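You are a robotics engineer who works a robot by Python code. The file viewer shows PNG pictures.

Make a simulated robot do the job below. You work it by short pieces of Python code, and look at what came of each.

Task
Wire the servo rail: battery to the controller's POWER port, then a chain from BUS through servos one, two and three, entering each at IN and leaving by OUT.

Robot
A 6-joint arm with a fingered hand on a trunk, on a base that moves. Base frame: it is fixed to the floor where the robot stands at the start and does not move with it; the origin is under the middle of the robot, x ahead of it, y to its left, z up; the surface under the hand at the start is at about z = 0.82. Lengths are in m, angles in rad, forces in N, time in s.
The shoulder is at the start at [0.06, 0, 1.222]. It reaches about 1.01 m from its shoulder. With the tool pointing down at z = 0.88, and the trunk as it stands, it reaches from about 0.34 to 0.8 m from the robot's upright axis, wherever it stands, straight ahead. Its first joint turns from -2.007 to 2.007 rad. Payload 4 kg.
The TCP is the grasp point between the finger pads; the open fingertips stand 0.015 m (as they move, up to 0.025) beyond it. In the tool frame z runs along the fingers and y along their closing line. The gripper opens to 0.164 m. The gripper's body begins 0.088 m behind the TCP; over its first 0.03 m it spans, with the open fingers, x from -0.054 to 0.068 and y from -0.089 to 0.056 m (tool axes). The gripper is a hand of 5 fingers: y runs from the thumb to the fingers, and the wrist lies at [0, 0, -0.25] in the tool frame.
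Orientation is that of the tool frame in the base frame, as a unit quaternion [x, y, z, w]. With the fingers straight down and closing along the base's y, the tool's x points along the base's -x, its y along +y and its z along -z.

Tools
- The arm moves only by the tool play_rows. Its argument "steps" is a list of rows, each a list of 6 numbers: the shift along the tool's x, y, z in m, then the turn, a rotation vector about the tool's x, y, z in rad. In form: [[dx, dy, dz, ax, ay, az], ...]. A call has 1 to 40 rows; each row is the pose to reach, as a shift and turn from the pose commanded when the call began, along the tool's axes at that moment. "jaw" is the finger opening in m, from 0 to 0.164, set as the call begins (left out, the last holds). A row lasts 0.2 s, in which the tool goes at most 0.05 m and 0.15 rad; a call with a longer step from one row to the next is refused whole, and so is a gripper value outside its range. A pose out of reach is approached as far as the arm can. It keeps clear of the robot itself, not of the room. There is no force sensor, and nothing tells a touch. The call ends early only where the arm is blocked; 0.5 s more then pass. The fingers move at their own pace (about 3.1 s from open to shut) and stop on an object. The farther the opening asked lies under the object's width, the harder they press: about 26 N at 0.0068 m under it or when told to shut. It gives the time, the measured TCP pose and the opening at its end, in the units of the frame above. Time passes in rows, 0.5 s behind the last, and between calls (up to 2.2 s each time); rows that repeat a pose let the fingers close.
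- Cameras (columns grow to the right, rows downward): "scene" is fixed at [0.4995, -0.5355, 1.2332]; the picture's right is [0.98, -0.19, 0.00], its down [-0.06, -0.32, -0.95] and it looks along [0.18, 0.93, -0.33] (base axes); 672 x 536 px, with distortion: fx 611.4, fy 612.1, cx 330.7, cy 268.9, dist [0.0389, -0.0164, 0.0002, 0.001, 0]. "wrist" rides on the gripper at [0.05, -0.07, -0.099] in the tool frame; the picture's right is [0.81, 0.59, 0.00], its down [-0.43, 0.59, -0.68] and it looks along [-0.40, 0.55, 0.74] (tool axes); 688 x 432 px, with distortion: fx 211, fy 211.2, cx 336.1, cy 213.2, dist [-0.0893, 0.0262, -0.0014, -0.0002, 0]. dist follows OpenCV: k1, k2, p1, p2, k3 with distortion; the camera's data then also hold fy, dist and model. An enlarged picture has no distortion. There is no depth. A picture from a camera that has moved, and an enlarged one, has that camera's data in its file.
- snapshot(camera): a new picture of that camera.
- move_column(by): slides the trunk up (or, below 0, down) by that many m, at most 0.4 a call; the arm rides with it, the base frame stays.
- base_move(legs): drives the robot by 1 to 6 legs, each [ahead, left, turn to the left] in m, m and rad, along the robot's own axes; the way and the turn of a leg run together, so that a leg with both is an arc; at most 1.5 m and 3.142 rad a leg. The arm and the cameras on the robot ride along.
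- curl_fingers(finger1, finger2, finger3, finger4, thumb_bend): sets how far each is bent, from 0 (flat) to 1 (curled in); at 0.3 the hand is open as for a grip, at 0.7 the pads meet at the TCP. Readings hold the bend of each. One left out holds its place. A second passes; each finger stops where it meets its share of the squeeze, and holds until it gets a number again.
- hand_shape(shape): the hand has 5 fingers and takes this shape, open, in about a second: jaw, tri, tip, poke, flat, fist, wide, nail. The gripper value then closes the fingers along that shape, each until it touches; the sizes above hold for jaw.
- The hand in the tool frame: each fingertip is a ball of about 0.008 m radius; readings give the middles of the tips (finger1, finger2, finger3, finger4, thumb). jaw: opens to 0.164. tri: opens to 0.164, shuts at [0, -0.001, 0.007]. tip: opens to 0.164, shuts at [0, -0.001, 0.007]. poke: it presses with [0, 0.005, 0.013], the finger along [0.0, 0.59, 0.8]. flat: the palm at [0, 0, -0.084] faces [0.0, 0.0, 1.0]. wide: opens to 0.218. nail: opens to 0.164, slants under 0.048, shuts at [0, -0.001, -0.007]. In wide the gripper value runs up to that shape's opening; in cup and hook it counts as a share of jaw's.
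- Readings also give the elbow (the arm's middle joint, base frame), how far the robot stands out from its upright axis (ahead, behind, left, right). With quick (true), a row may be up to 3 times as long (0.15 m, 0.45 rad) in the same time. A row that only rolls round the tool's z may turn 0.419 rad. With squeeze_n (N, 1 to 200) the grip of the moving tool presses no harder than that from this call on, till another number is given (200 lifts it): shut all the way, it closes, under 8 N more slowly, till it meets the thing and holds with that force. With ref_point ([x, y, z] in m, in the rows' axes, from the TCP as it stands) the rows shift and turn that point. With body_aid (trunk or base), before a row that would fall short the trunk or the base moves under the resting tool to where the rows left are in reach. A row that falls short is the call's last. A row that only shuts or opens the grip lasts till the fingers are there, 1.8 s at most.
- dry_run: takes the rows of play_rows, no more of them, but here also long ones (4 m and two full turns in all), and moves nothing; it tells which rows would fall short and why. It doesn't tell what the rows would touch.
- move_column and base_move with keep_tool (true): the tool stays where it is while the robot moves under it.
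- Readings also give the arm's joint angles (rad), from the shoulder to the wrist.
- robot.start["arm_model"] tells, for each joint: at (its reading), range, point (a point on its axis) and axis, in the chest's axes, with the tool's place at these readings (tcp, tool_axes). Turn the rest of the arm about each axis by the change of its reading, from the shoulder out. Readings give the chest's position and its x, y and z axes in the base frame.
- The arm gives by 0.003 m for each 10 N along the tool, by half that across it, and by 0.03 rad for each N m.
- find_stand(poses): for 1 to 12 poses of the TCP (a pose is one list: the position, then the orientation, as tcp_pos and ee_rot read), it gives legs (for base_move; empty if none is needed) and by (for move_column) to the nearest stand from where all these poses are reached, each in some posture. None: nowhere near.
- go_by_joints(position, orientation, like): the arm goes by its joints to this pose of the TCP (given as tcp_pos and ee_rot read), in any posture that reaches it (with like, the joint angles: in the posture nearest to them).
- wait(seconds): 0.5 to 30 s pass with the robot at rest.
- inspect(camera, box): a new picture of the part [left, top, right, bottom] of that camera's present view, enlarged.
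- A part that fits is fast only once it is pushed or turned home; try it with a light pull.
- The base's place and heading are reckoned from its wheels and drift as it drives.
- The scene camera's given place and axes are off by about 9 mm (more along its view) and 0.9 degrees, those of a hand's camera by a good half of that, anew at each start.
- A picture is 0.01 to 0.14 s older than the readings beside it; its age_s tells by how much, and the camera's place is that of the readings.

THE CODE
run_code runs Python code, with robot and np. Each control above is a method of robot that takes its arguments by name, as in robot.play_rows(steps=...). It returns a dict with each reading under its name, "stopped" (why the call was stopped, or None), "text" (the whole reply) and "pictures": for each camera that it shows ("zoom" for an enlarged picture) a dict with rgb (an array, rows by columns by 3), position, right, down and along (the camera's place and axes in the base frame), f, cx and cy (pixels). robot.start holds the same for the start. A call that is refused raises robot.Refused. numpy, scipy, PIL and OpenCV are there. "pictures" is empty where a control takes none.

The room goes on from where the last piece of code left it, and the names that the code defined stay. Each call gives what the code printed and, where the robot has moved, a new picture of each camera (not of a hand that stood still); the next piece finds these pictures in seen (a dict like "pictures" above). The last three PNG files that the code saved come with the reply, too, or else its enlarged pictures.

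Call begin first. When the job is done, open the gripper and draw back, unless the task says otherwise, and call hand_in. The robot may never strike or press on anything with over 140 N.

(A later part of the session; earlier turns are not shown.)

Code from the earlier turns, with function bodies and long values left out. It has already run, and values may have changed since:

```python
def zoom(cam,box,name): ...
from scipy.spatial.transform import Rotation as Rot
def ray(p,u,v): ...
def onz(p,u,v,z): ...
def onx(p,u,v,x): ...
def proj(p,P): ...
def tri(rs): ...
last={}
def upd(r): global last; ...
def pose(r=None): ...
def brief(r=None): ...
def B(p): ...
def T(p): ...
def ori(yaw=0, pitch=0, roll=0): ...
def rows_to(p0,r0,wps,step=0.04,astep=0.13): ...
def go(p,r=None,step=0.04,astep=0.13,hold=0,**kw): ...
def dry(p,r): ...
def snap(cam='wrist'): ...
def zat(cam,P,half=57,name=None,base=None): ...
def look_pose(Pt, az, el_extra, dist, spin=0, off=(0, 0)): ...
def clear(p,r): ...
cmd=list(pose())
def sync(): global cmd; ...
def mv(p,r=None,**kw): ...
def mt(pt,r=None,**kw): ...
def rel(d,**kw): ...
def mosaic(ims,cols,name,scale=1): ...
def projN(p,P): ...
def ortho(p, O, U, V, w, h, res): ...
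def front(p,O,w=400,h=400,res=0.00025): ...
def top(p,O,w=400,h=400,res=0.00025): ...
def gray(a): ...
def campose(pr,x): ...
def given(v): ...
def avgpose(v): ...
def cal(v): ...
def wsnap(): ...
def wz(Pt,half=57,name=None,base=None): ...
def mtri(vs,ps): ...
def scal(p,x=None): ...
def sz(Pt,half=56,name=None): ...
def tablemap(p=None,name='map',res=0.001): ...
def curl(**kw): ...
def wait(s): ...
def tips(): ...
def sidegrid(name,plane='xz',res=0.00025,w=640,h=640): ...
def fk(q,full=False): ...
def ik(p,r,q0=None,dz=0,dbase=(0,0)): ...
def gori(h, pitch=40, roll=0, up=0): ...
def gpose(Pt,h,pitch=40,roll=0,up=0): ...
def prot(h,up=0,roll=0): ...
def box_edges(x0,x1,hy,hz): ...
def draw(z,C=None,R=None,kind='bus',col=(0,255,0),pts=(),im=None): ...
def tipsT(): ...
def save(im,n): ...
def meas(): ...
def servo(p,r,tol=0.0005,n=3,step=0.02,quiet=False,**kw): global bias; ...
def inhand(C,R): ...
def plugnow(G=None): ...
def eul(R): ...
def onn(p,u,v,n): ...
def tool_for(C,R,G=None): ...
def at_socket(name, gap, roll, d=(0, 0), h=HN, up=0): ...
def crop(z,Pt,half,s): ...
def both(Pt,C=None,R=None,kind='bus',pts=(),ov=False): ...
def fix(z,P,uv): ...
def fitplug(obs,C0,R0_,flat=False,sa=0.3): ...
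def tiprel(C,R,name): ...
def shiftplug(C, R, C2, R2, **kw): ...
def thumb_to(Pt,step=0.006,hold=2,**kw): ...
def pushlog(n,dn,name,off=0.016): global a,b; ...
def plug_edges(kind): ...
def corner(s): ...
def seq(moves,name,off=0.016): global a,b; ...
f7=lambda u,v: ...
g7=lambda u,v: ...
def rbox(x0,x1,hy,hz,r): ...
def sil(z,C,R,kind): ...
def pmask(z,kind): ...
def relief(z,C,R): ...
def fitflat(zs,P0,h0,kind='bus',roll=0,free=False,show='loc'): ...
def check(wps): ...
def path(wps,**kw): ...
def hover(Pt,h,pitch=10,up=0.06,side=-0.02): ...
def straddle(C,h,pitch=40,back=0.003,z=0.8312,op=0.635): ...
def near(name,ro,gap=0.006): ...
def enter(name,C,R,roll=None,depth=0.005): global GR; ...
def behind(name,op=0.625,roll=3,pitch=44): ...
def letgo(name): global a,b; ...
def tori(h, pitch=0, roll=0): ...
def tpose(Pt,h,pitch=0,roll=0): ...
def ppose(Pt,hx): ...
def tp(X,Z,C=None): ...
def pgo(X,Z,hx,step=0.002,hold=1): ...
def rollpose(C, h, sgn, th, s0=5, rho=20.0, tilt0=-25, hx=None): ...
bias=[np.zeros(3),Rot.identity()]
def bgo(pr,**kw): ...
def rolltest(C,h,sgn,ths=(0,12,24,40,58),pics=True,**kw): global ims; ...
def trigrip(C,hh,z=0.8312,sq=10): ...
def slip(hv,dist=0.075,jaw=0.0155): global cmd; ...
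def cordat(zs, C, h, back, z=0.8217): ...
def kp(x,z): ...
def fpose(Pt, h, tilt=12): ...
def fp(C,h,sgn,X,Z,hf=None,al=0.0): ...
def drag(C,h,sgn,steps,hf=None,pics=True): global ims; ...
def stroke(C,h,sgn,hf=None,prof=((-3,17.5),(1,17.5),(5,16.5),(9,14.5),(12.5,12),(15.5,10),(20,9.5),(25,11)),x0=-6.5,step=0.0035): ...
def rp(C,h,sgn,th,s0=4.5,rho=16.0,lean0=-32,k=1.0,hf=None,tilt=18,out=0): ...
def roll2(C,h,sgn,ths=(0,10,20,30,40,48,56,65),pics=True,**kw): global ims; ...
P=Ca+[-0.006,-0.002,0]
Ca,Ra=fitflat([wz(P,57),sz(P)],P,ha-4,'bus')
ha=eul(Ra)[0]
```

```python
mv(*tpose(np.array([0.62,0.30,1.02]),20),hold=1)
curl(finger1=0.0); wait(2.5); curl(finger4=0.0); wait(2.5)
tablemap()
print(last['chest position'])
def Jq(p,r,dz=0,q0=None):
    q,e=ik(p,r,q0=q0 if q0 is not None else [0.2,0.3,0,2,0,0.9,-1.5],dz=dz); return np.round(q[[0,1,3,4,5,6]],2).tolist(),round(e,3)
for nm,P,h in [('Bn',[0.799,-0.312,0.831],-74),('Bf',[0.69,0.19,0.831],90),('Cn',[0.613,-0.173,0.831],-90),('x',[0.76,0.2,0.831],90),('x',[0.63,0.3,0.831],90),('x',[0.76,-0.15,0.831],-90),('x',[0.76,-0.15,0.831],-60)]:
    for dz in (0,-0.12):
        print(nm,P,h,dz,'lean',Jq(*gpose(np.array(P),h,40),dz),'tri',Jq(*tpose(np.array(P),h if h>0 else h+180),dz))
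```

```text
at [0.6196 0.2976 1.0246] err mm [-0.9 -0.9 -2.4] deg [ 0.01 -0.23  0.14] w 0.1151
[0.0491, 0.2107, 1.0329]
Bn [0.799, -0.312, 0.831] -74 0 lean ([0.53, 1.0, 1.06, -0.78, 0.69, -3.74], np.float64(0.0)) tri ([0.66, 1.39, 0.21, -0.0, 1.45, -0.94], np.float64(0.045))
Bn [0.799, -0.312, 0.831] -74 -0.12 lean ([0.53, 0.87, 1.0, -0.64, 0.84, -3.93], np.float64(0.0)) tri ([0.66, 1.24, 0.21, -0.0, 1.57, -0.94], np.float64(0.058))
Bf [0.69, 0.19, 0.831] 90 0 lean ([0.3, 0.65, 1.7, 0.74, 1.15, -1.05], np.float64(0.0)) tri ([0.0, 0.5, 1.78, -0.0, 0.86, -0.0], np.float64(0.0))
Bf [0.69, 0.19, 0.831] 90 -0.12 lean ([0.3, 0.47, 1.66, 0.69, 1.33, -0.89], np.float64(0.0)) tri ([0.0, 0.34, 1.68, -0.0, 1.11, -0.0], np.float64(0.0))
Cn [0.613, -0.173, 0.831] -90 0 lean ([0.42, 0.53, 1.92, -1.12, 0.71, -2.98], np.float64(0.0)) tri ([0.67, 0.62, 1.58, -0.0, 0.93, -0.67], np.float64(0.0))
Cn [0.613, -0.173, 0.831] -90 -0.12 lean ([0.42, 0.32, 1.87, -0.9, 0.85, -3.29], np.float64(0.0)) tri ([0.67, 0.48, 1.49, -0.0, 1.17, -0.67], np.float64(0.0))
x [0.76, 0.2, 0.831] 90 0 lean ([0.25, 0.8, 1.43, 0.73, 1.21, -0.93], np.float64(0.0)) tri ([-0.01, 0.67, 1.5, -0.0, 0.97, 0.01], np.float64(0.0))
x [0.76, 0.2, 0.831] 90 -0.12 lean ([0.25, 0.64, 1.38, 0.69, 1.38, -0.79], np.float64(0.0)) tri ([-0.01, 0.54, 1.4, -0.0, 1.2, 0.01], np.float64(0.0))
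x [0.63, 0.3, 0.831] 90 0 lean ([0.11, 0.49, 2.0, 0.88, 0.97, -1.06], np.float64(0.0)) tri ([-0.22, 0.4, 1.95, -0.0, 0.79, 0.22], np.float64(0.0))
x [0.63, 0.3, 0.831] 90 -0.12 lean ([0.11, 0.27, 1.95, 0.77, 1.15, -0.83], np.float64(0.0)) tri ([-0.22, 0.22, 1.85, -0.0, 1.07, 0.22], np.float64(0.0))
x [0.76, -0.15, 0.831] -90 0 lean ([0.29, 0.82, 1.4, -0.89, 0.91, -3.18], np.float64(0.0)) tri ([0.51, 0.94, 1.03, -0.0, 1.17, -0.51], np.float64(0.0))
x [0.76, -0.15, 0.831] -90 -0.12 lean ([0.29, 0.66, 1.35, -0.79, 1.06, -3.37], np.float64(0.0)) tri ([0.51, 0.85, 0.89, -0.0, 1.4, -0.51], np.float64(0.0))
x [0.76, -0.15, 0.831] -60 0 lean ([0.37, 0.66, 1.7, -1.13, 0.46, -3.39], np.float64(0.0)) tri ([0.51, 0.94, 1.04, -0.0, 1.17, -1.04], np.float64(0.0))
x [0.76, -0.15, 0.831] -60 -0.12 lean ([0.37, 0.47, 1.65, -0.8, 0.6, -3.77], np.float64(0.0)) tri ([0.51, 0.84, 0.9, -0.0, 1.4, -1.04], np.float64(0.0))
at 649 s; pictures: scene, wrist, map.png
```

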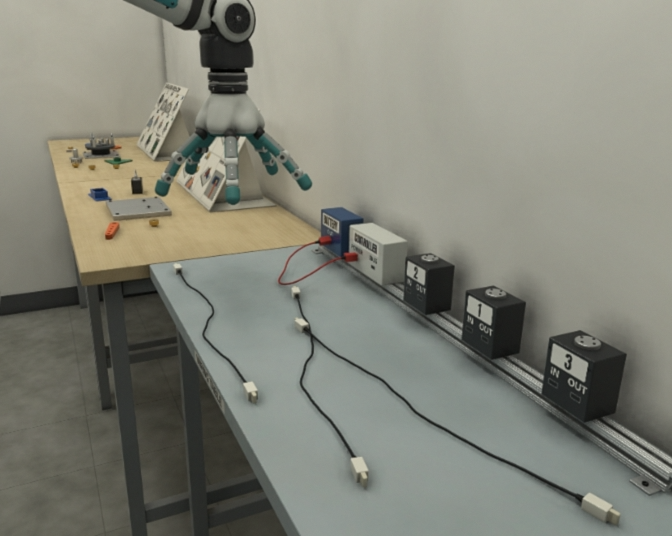

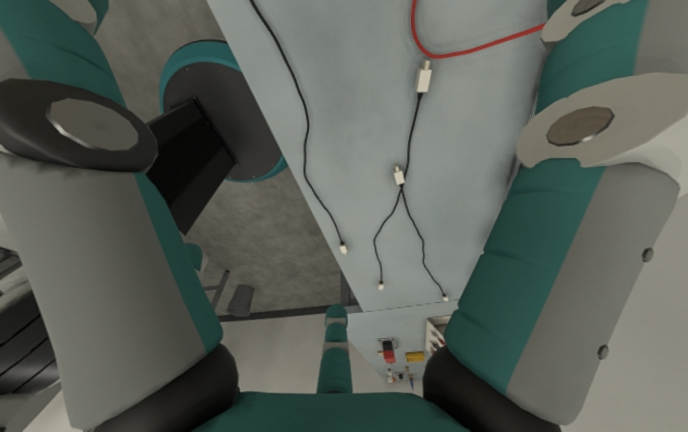

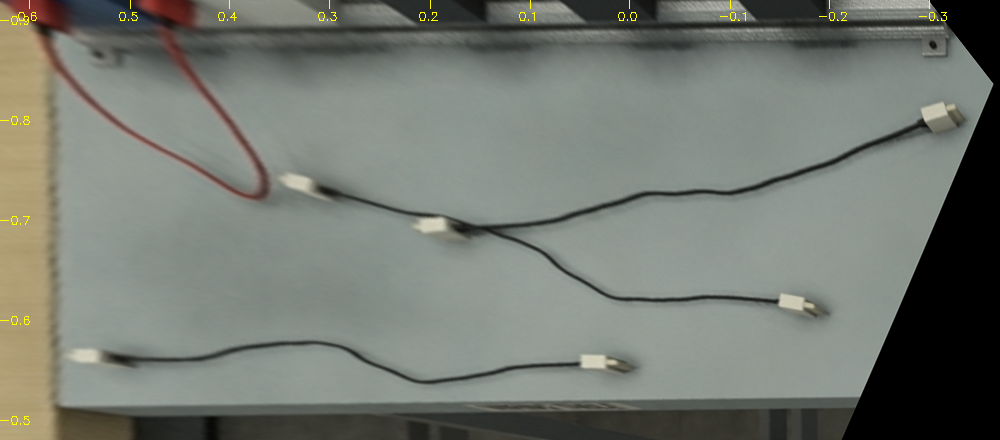

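```python
mosaic([sz(np.array(P),30)['rgb'] for P in ([0.80,-0.31,0.826],[0.69,0.19,0.826],[0.615,-0.17,0.826])],3,'m',0.6)
for dz in (0.2,0.3,0.4):
    for pit in (30,45,60):
        print(dz,pit,[Jq(*tpose(np.array(P),0,pit),dz) for P in ([0.80,0.2,1.38],[0.80,0.0,1.1])])
    print('   table',Jq(*tpose(np.array([0.69,0.19,0.831]),90),dz),Jq(*tpose(np.array([0.76,-0.15,0.831]),-45),dz),Jq(*gpose(np.array([0.76,0.2,0.831]),90),dz))
```

```text
0.2 30 [([-0.01, 0.21, 1.38, -0.01, 1.03, 1.59], np.float64(0.0)), ([0.36, 0.49, 1.71, 0.39, 0.48, 0.91], np.float64(0.0))]
0.2 45 [([-0.01, 0.05, 1.67, -0.02, 0.64, 1.6], np.float64(0.0)), ([0.4, 0.44, 1.91, 1.39, 0.28, -0.1], np.float64(0.0))]
0.2 60 [([-0.02, -0.04, 1.91, 3.08, -0.23, -1.5], np.float64(0.0)), ([0.43, 0.46, 2.04, 2.32, 0.52, -1.05], np.float64(0.0))]
   table ([0.0, 0.91, 1.72, -0.0, 0.52, -0.0], np.float64(0.0)) ([0.52, 1.27, 0.95, -0.0, 0.92, -4.44], np.float64(0.0)) ([0.25, 1.2, 1.28, 0.81, 1.04, -1.12], np.float64(0.0))
0.3 30 [([-0.01, 0.22, 1.61, -0.01, 0.79, 1.59], np.float64(0.0)), ([0.36, 0.65, 1.73, 0.61, 0.31, 0.67], np.float64(0.0))]
0.3 45 [([-0.01, 0.1, 1.86, -0.03, 0.39, 1.61], np.float64(0.0)), ([0.4, 0.64, 1.91, 2.05, 0.31, -0.78], np.float64(0.0))]
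0.3 60 [([-0.02, 0.05, 2.07, 0.64, -0.02, 0.94], np.float64(0.0)), ([0.43, 0.7, 2.0, 2.52, 0.67, -1.28], np.float64(0.0))]
   table ([0.0, 1.15, 1.58, -0.0, 0.41, -0.0], np.float64(0.0)) ([0.52, 1.52, 0.73, -0.0, 0.89, -4.44], np.float64(0.0)) ([0.25, 1.45, 1.06, 0.82, 1.01, -1.15], np.float64(0.0))
0.4 30 [([-0.01, 0.3, 1.76, -0.01, 0.56, 1.59], np.float64(0.0)), ([0.36, 0.85, 1.69, 1.06, 0.2, 0.2], np.float64(0.0))]
0.4 45 [([-0.01, 0.22, 1.99, 3.07, -0.15, -1.49], np.float64(0.0)), ([0.4, 0.87, 1.84, 2.39, 0.41, -1.15], np.float64(0.0))]
0.4 60 [([-0.02, 0.21, 2.16, 3.19, 0.27, -1.61], np.float64(0.0)), ([0.43, 0.96, 1.9, 2.61, 0.79, -1.4], np.float64(0.0))]
   table ([0.0, 1.41, 1.37, -0.0, 0.37, -0.0], np.float64(0.0)) ([0.52, 1.93, 0.21, -0.0, 0.99, -4.44], np.float64(0.011)) ([0.25, 1.79, 0.66, 0.8, 1.06, -1.1], np.float64(0.0))
at 649 s; pictures: m.png
```

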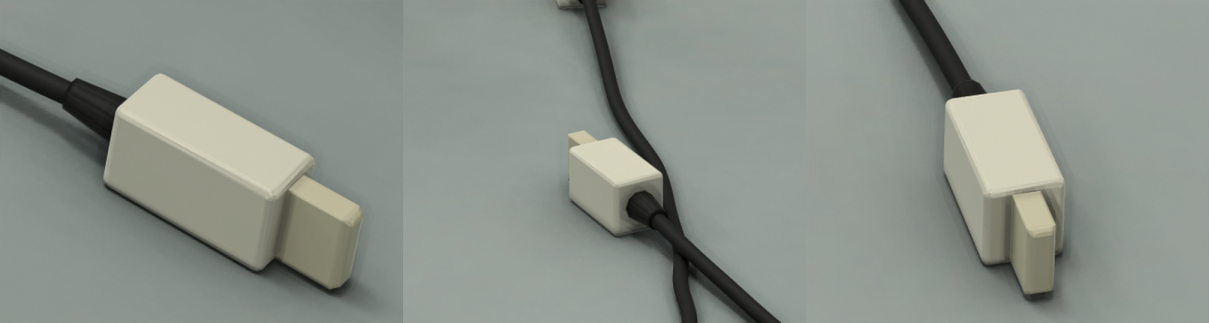

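```python
def column(by):
    global bias
    upd(robot.move_column(by=by,keep_tool=True)); sync(); bias=[np.zeros(3),Rot.identity()]; print('chest',last['chest position'])
upd(robot.hand_shape(shape='tri'))
column(0.19)
P=np.array([0.693,0.19,0.826])
mv(*tpose(P+[0,0,0.06],90),hold=6,jaw=0.05)
wait(1.0)
Cb,Rb=fitflat([wz(P,57),sz(P)],P,88,'bus'); hb=eul(Rb)[0]
```

```text
chest [0.0498, 0.2105, 1.22]
  at [0.6956 0.1899 0.8927] err mm [ 1.1 -0.1 -0.3] deg [-0.12  0.34 -0.34] w 0.0498
plug [0.6875 0.1749 0.8265] h,up,roll [99. -0.  0.] misfit 0.204
at 657 s; pictures: scene, wrist, loc.png
```

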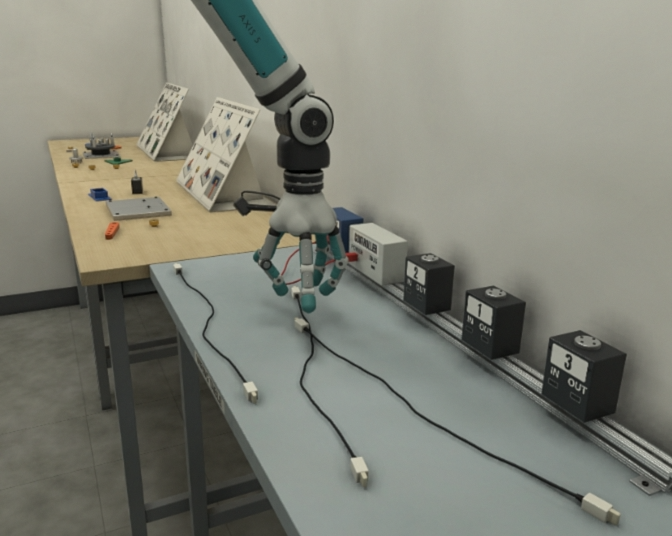

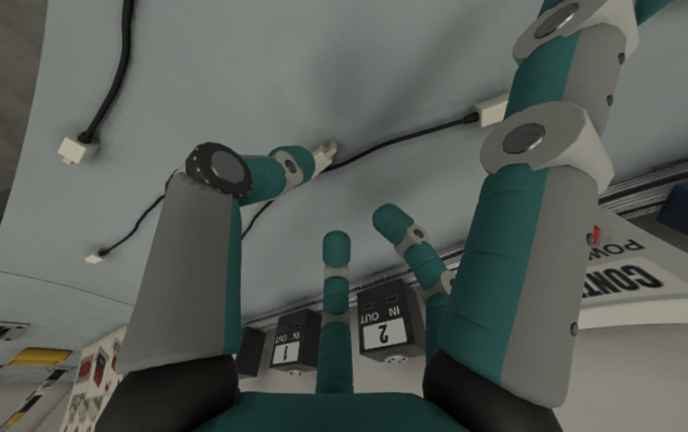

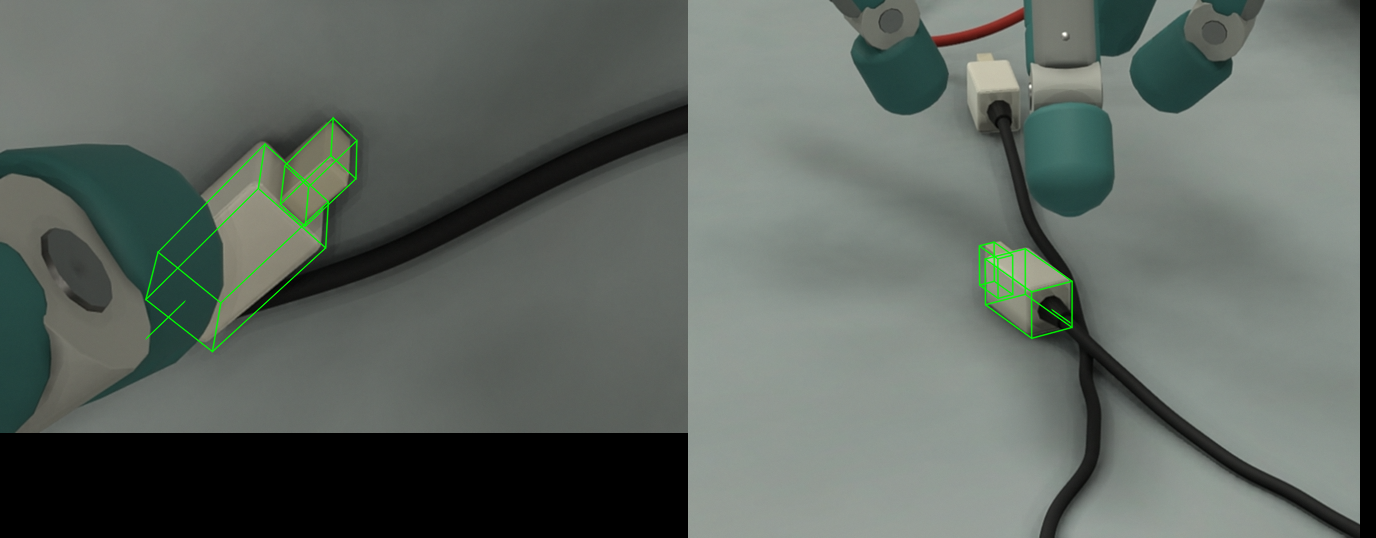

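```python
trigrip(np.array([0.687,0.1755,0]),96,z=0.8325,sq=10); tips()
rel([0,0,0.05],step=0.008,hold=2); tips()
a,b=both(np.array([0.687,0.1755,0.876]))
```

```text
pinch at [0.6879 0.1715 0.8323] err mm [ 0.5  0.4 -0.2] deg [0.26 0.16 0.11] its 2 bias [ 0.1  0.2 -0.2]
w 0.0132
bend [0.17, 0.68, 0.67, 0.2, 0.67] w 0.0132
[[100.4 -31.7   0.5]
 [  7.   10.6   6.2]
 [ -7.8  10.6   6.3]
 [-96.4 -31.6   1. ]
 [  0.1 -13.2   7. ]]
  at [0.6879 0.1753 0.8894] err mm [-0.5 -0.1 -0.3] deg [ 0.35  0.28 -0.18] w 0.0138
bend [0.17, 0.68, 0.68, 0.27, 0.67] w 0.0138
[[100.4 -31.7   0.5]
 [  7.   10.6   6.2]
 [ -7.8  10.6   6.3]
 [-88.8 -29.6   4.9]
 [  0.1 -13.2   7. ]]
at 665 s; pictures: scene, wrist, a.png, b.png
```

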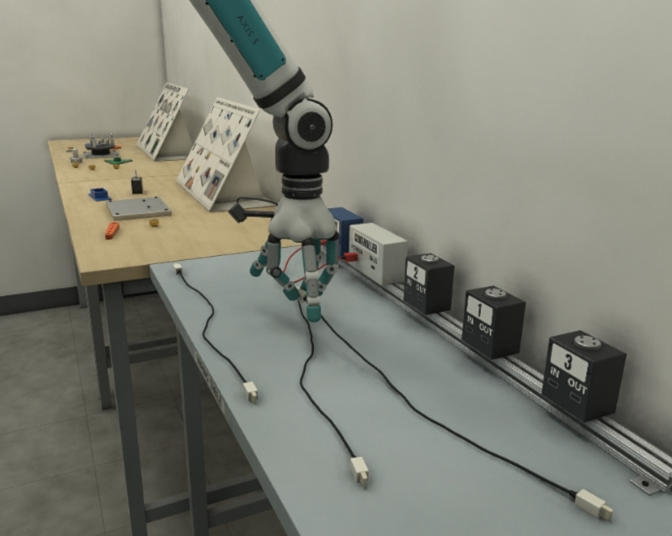

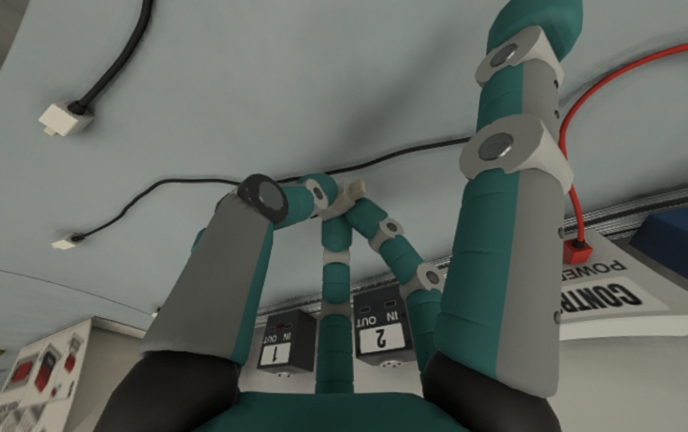

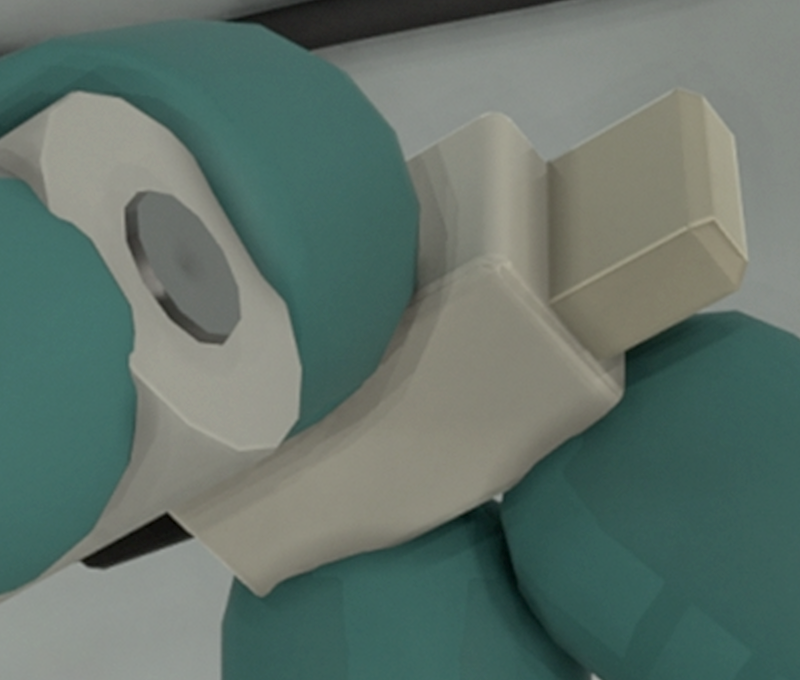

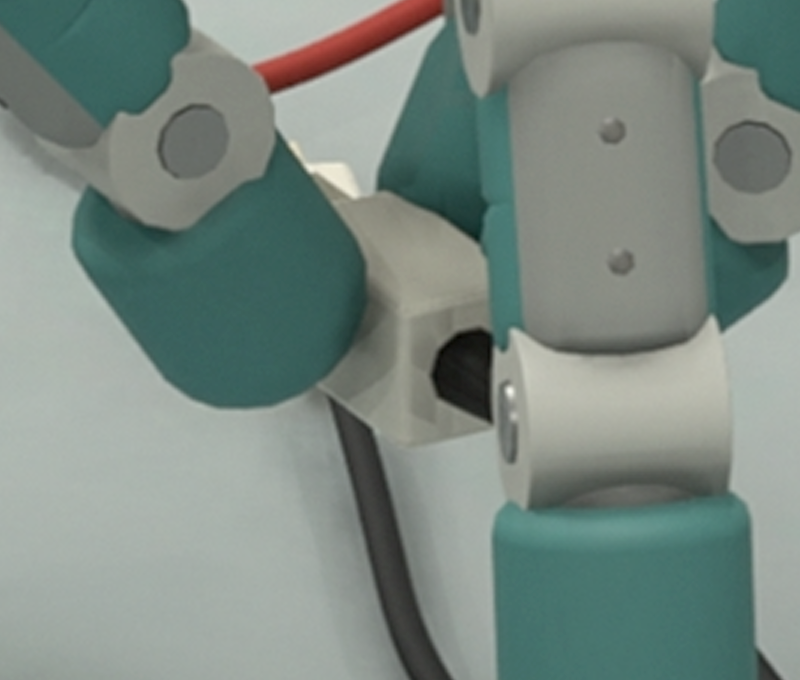

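```python
wps=[tpose(np.array(P),h,pt) for P,h,pt in [([0.72,0.10,1.05],75,5),([0.77,0.02,1.25],35,18),([0.80,0.0,1.40],0,25)]]
print(np.round(check(wps),2))
path(wps,step=0.018,astep=0.06,hold=3); tips(); wait(2)
```

```text
[0.35 0.4  0.   1.01 0.15 1.32 1.22]
  at [ 0.797  -0.0029  1.4069] err mm [-0.  -1.4  0.6] deg [-0.01  0.01 -0.29] w 0.0141
bend [0.17, 0.68, 0.68, 0.27, 0.66] w 0.0141
[[100.4 -31.7   0.5]
 [  7.   10.6   6.2]
 [ -7.8  10.6   6.3]
 [-88.8 -29.6   4.9]
 [  0.1 -13.2   7. ]]
at 675 s; pictures: scene, wrist
```

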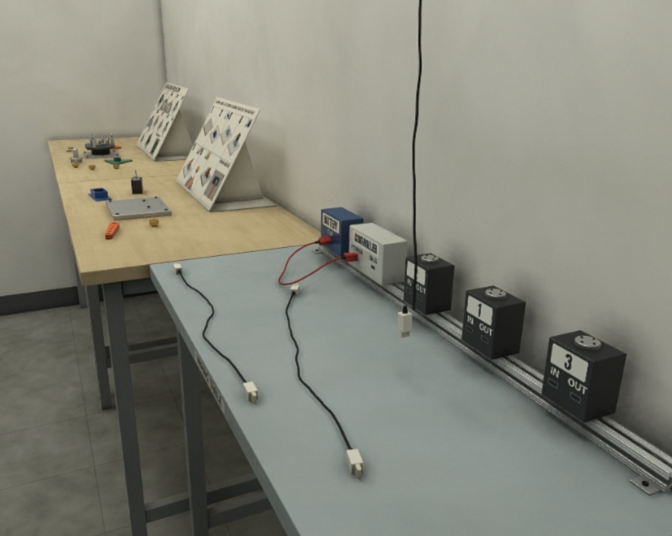

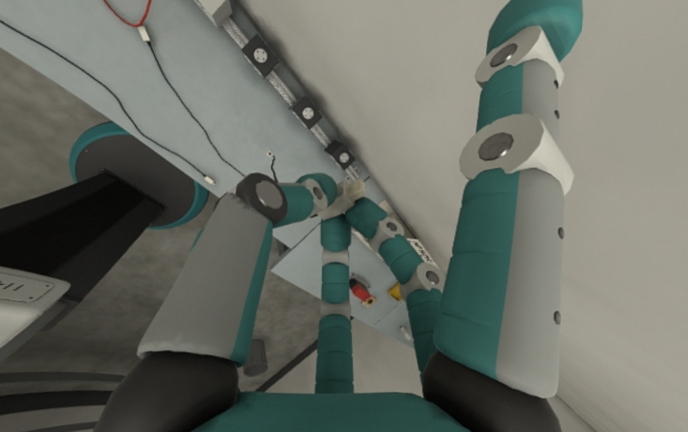

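```python
s=scal(snap('scene')); w=cal(wsnap())
Ph=T(tri([ray(s,405,322),ray(w,270,154)])[0] if isinstance(tri([ray(s,405,322),ray(w,270,154)]),tuple) else tri([ray(s,405,322),ray(w,270,154)])); print(Ph)
z1=sz(Ph,30); z2=wz(Ph,30); z3=sz(Ph,30)
mosaic([z1['rgb'],z2['rgb'],z3['rgb']],3,'m',0.7)
```

```text
[ 0.7447 -0.0379  0.9142]
at 679 s; pictures: m.png
```

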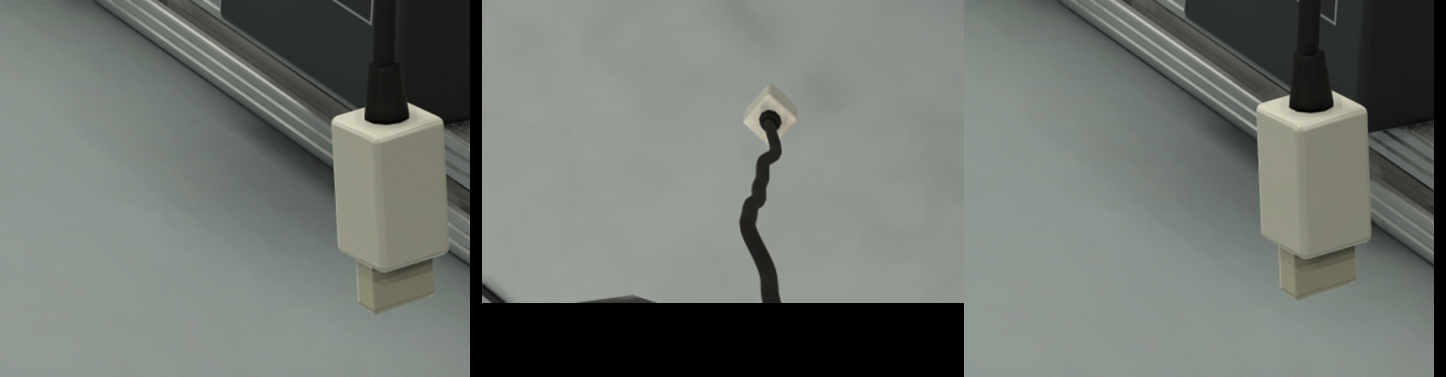

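```python
mv(*tpose(np.array([0.79,0.20,1.39]),0,25),step=0.008,hold=2); wait(3)
ims=[]; Pl=np.array([0.74,0.17,0.845])
for t_,z_ in [(0.195,1.35),(0.185,1.335),(0.17,1.325),(0.15,1.315),(0.125,1.30),(0.095,1.275),(0.06,1.24),(0.0,1.18)]:
    mv(*tpose(np.array([0.79,t_,z_]),0,25 if z_>1.25 else 20),step=0.005,hold=1,quiet=True)
    ims.append(sz(Pl,50)['rgb'])
mosaic(ims,4,'m',0.5)
```

```text
at [0.7882 0.199  1.3968] err mm [1.1 0.5 0.5] deg [-0.02  0.12 -0.18] w 0.0138
at 709 s; pictures: scene, wrist, m.png
```

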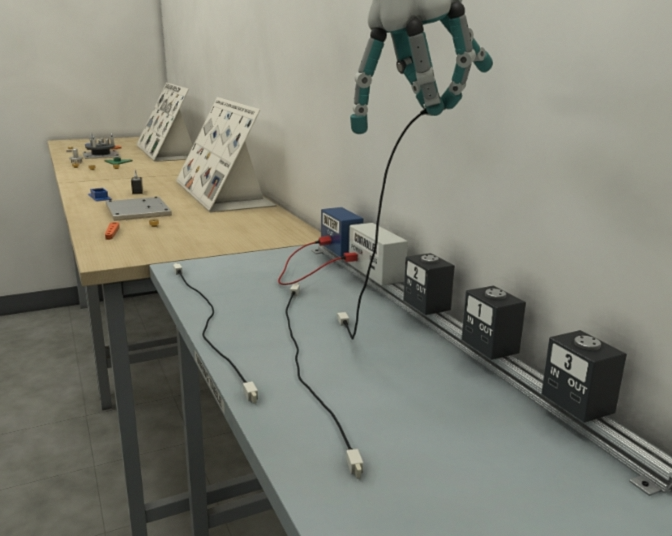

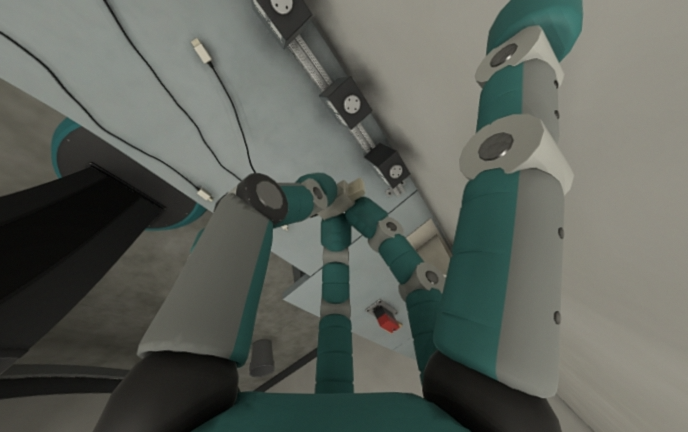

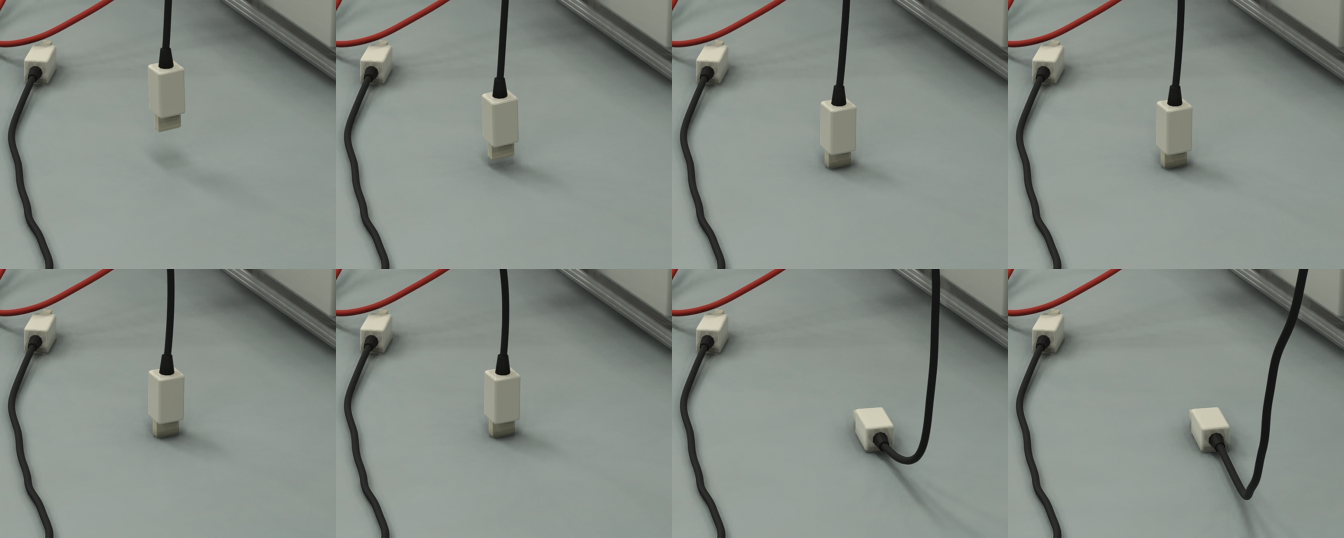

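```python
s=scal(snap('scene')); Pf=T(onz(s,343,317,0.826)); print(Pf)
mosaic([sz(Pf,25)['rgb'],wz(Pf,30)['rgb']],2,'m',0.9)
```

```text
[0.7634 0.1817 0.826 ]
at 709 s; pictures: m.png
```

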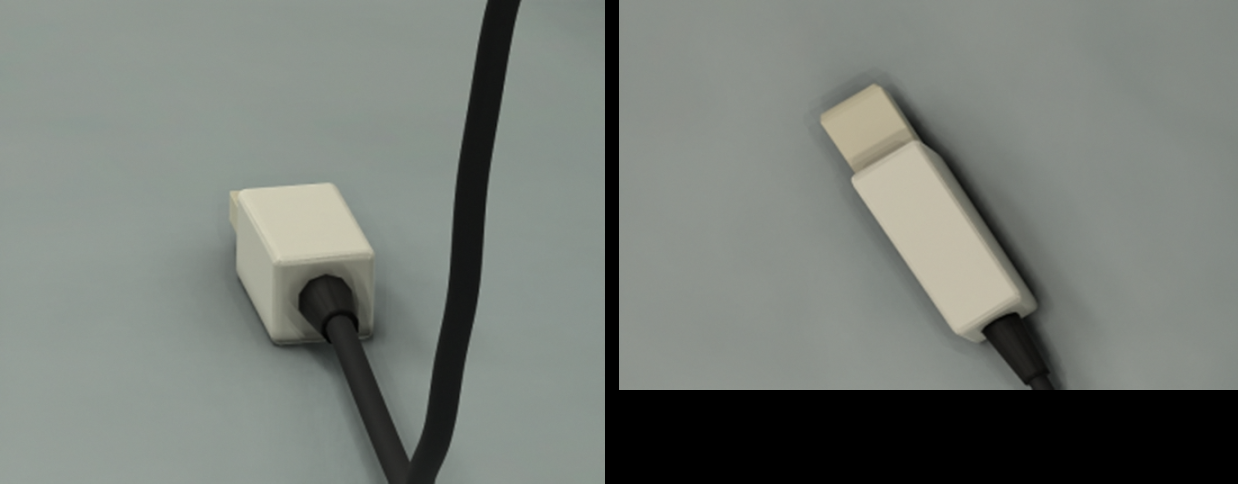

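```python
wps=[tpose(np.array(P),h,pt) for P,h,pt in [([0.76,-0.10,1.13],-10,15),([0.73,-0.19,0.98],-45,6),([0.70,-0.245,0.86],-85,0),([0.70,-0.25,0.834],-90,0)]]
print(np.round(check(wps),2))
path(wps[:3],step=0.012,astep=0.07,hold=1); path(wps[3:],step=0.006,hold=2); tips()
```

```text
[ 0.68  1.24  0.    0.95 -0.    0.95  2.46]
  at [ 0.6963 -0.2457  0.868 ] err mm [-2.2 -0.6  1. ] deg [-0.07  0.09 -0.19] w 0.0132
  at [ 0.6979 -0.2498  0.8408] err mm [-0.6  0.2 -0.2] deg [0.18 0.14 0.07] w 0.0135
bend [0.17, 0.68, 0.68, 0.27, 0.67] w 0.0135
[[100.4 -31.7   0.5]
 [  9.   11.4   6.5]
 [ -7.8  10.6   6.3]
 [-88.8 -29.6   4.9]
 [  0.1 -13.2   7. ]]
at 719 s; pictures: scene, wrist
```

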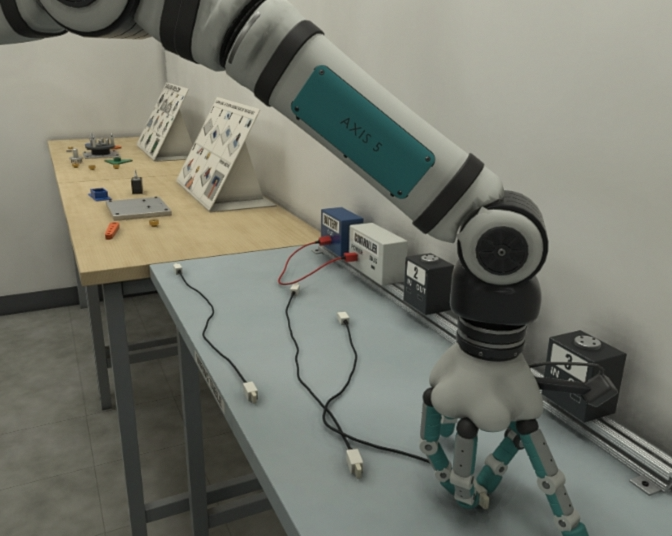

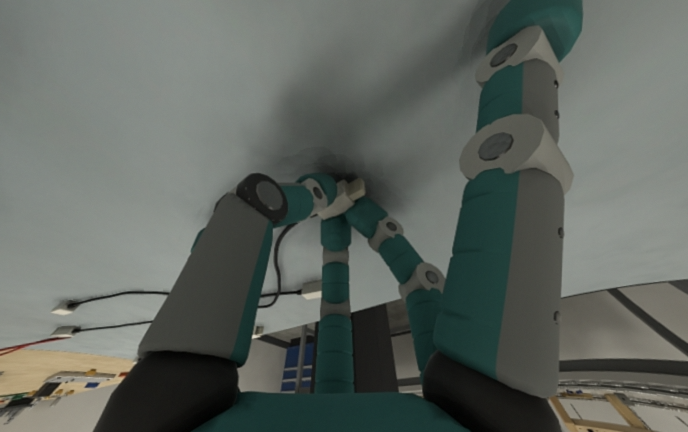

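```python
rel([0,0,-0.0012],hold=0,quiet=True)
mv(cmd[0],hold=4,jaw=0.035,squeeze_n=200,quiet=True)
rel([0,0,0.03],step=0.01,hold=0,quiet=True)
path([tpose(np.array([0.68,-0.2,0.98]),-80),tpose(np.array([0.66,0.05,0.99]),40)],step=0.04,astep=0.14,hold=0)
curl(finger1=0.0,finger2=0.0,finger3=0.45,thumb_bend=0.45); wait(1.5); curl(finger4=1.0); wait(3.5); curl(finger3=0.58,thumb_bend=0.58); tips()
column(-0.17)
Pf=np.array([0.7634,0.1817,0.826])
p,r=hover(Pf,80,38); print(np.array([T(p+r.apply(x)) for x in last['fingertips']]))
mv(p,r,hold=2)
Cy,Ry=fitflat([wz(Pf,57),sz(Pf)],Pf,80,'bus',roll=90); hy=eul(Ry)[0]
```

```text
at [0.6595 0.0516 0.9973] err mm [-1.4  2.7  0.3] deg [ 0.16 -0.2  -0.09] w 0.0352
bend [0.0, 0.0, 0.56, 1.0, 0.57] w 0.0982
[[111.5 -36.3 -11.2]
 [ 69.   94.5 -10.6]
 [-20.9  29.    7.2]
 [ 20.    7.3 -47.1]
 [ -0.2 -35.5   6.9]]
chest [0.0503, 0.2114, 1.0525]
[[0.7208 0.222  0.9616]
 [0.8563 0.1984 0.9612]
 [0.8087 0.1324 0.8822]
 [0.7756 0.131  0.9447]
 [0.743  0.1446 0.8821]]
  at [0.7756 0.1437 0.8936] err mm [-1.3  0.5 -0.8] deg [ 0.12  0.35 -0.08] w 0.0981
plug [0.7614 0.1769 0.826 ] h,up,roll [80.8 -0.  90. ] misfit 0.165
at 742 s; pictures: scene, wrist, loc.png
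```

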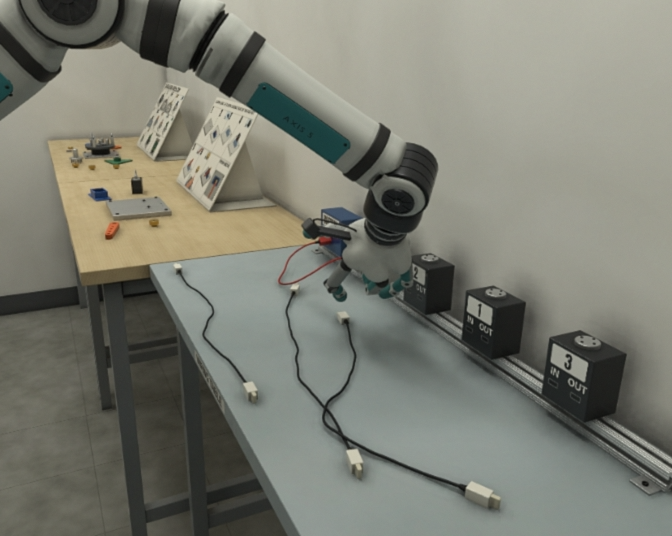

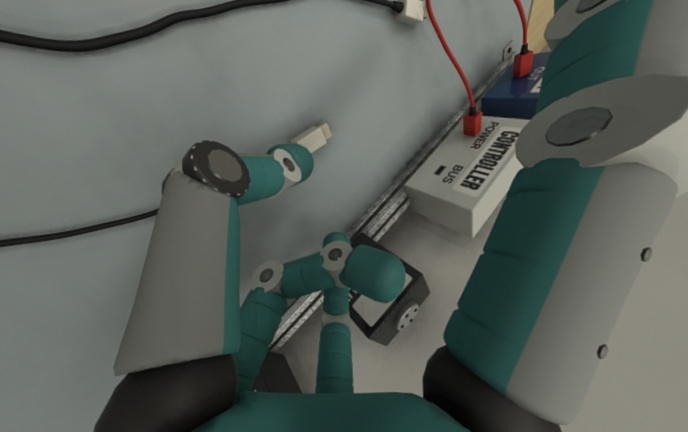

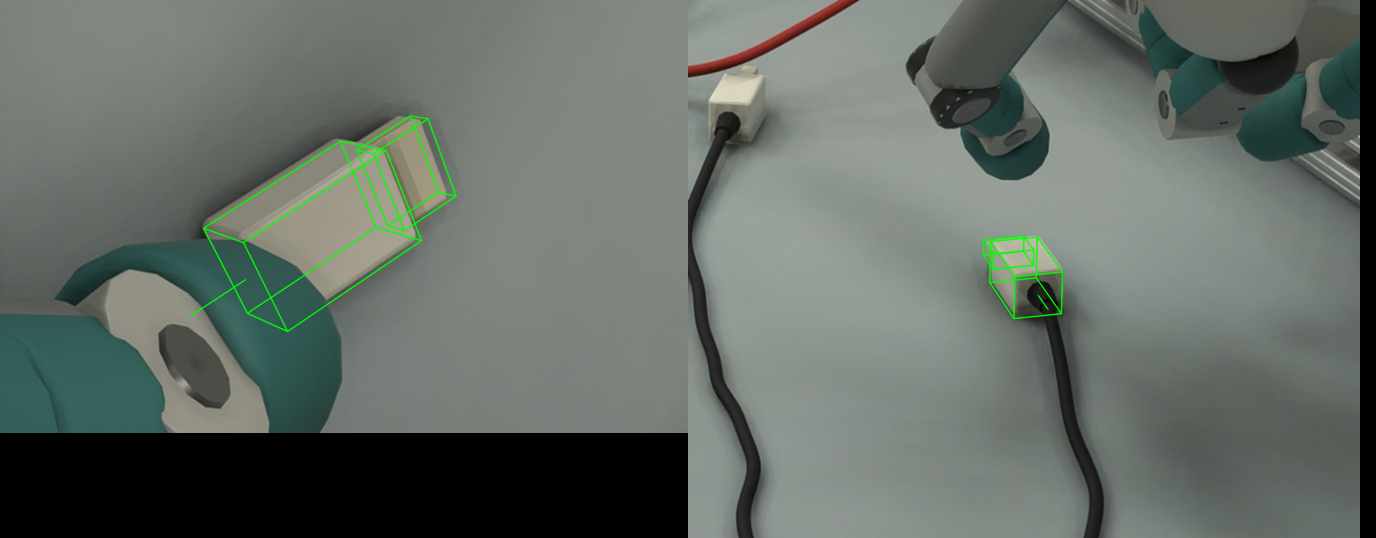

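```python
curl(finger3=0.635,thumb_bend=0.635)
mv(cmd[0]+B(prot(80).apply([-0.018,0,0])),hold=2)
Cy,Ry=fitflat([wz(Cy,57),sz(Cy)],Cy,hy,'bus',roll=90); hy=eul(Ry)[0]
```

```text
at [0.7739 0.1246 0.8933] err mm [ 0.1 -0.9 -1.1] deg [ 0.14  0.4  -0.23] w 0.099
plug [0.7618 0.1768 0.826 ] h,up,roll [80.9 -0.  90. ] misfit 0.064
at 744 s; pictures: scene, wrist, loc.png
```

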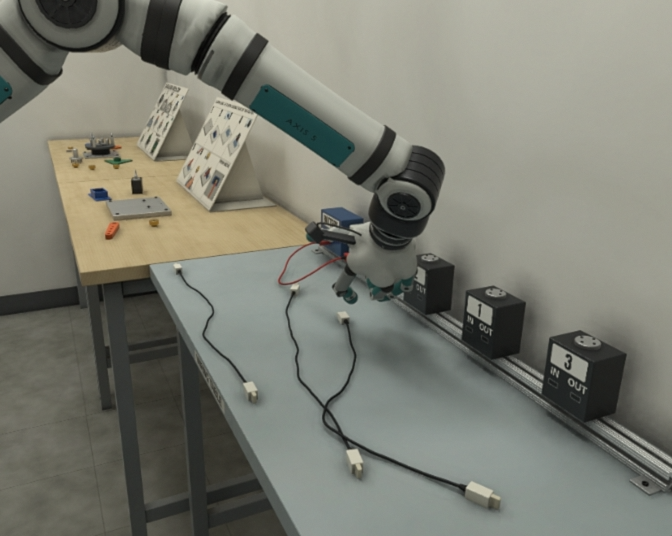

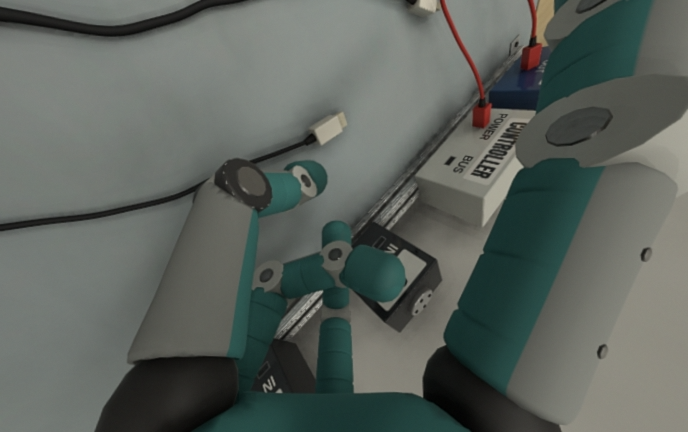

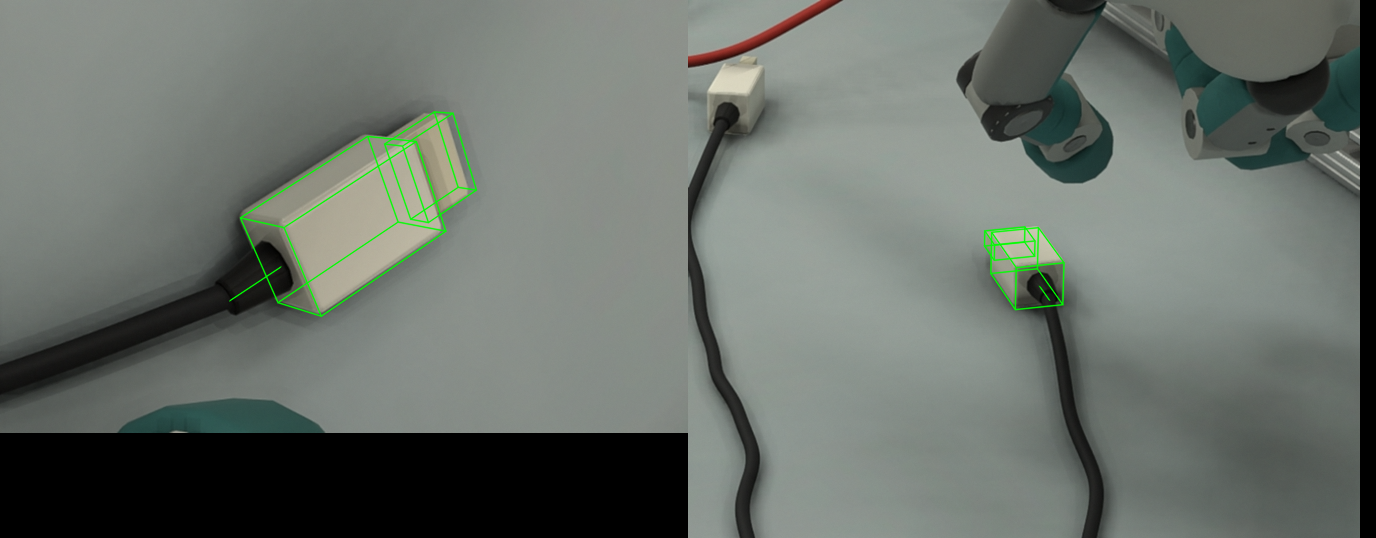

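```python
straddle(Cy,hy,40,back=0.002,op=0.64,z=0.8310)
a0,b0=both(Cy)
curl(thumb_bend=0.68,finger3=0.73); tips()
a1,b1=both(Cy)
rel([-0.01,0,0.03],step=0.006,hold=2); tips()
a,b=both(Cy+[-0.01,0,0.03])
mosaic([a0['rgb'],b0['rgb'],a1['rgb'],b1['rgb']],4,'m',0.42)
```

```text
J [ 0.3   0.78  0.    1.54  0.81  1.08 -0.91]
[[0.7062 0.2515 0.9089]
 [0.8413 0.2254 0.9085]]
  pinch at [0.7613 0.1753 0.8493] err mm [-0.1  0.5  0.3] deg [-0.26  0.04 -0.16] its 2 bias [ 0.2 -0.5 -0.8]
  pinch at [0.7609 0.1744 0.8309] err mm [-0.5 -0.5 -0.1] deg [0.17 0.1  0.47] its 2 bias [-1.3 -1.  -0.5]
bend [0.0, 0.0, 0.68, 1.0, 0.64] w 0.0996
[[111.5 -36.3 -11.2]
 [ 69.   94.5 -10.6]
 [ -6.1   7.6   7. ]
 [ 20.    7.3 -47.1]
 [ -0.5 -16.8   5. ]]
  at [0.7529 0.1732 0.8694] err mm [ 0.3 -1.8 -0.5] deg [-0.33  0.09  0.21] w 0.0993
bend [0.0, 0.0, 0.69, 1.0, 0.63] w 0.0993
[[111.5 -36.3 -11.2]
 [ 69.   94.5 -10.6]
 [ -5.6   7.3   7.9]
 [ 20.    7.3 -47.1]
 [ -0.1 -19.2   4.9]]
at 752 s; pictures: scene, wrist, a.png, b.png, m.png
```

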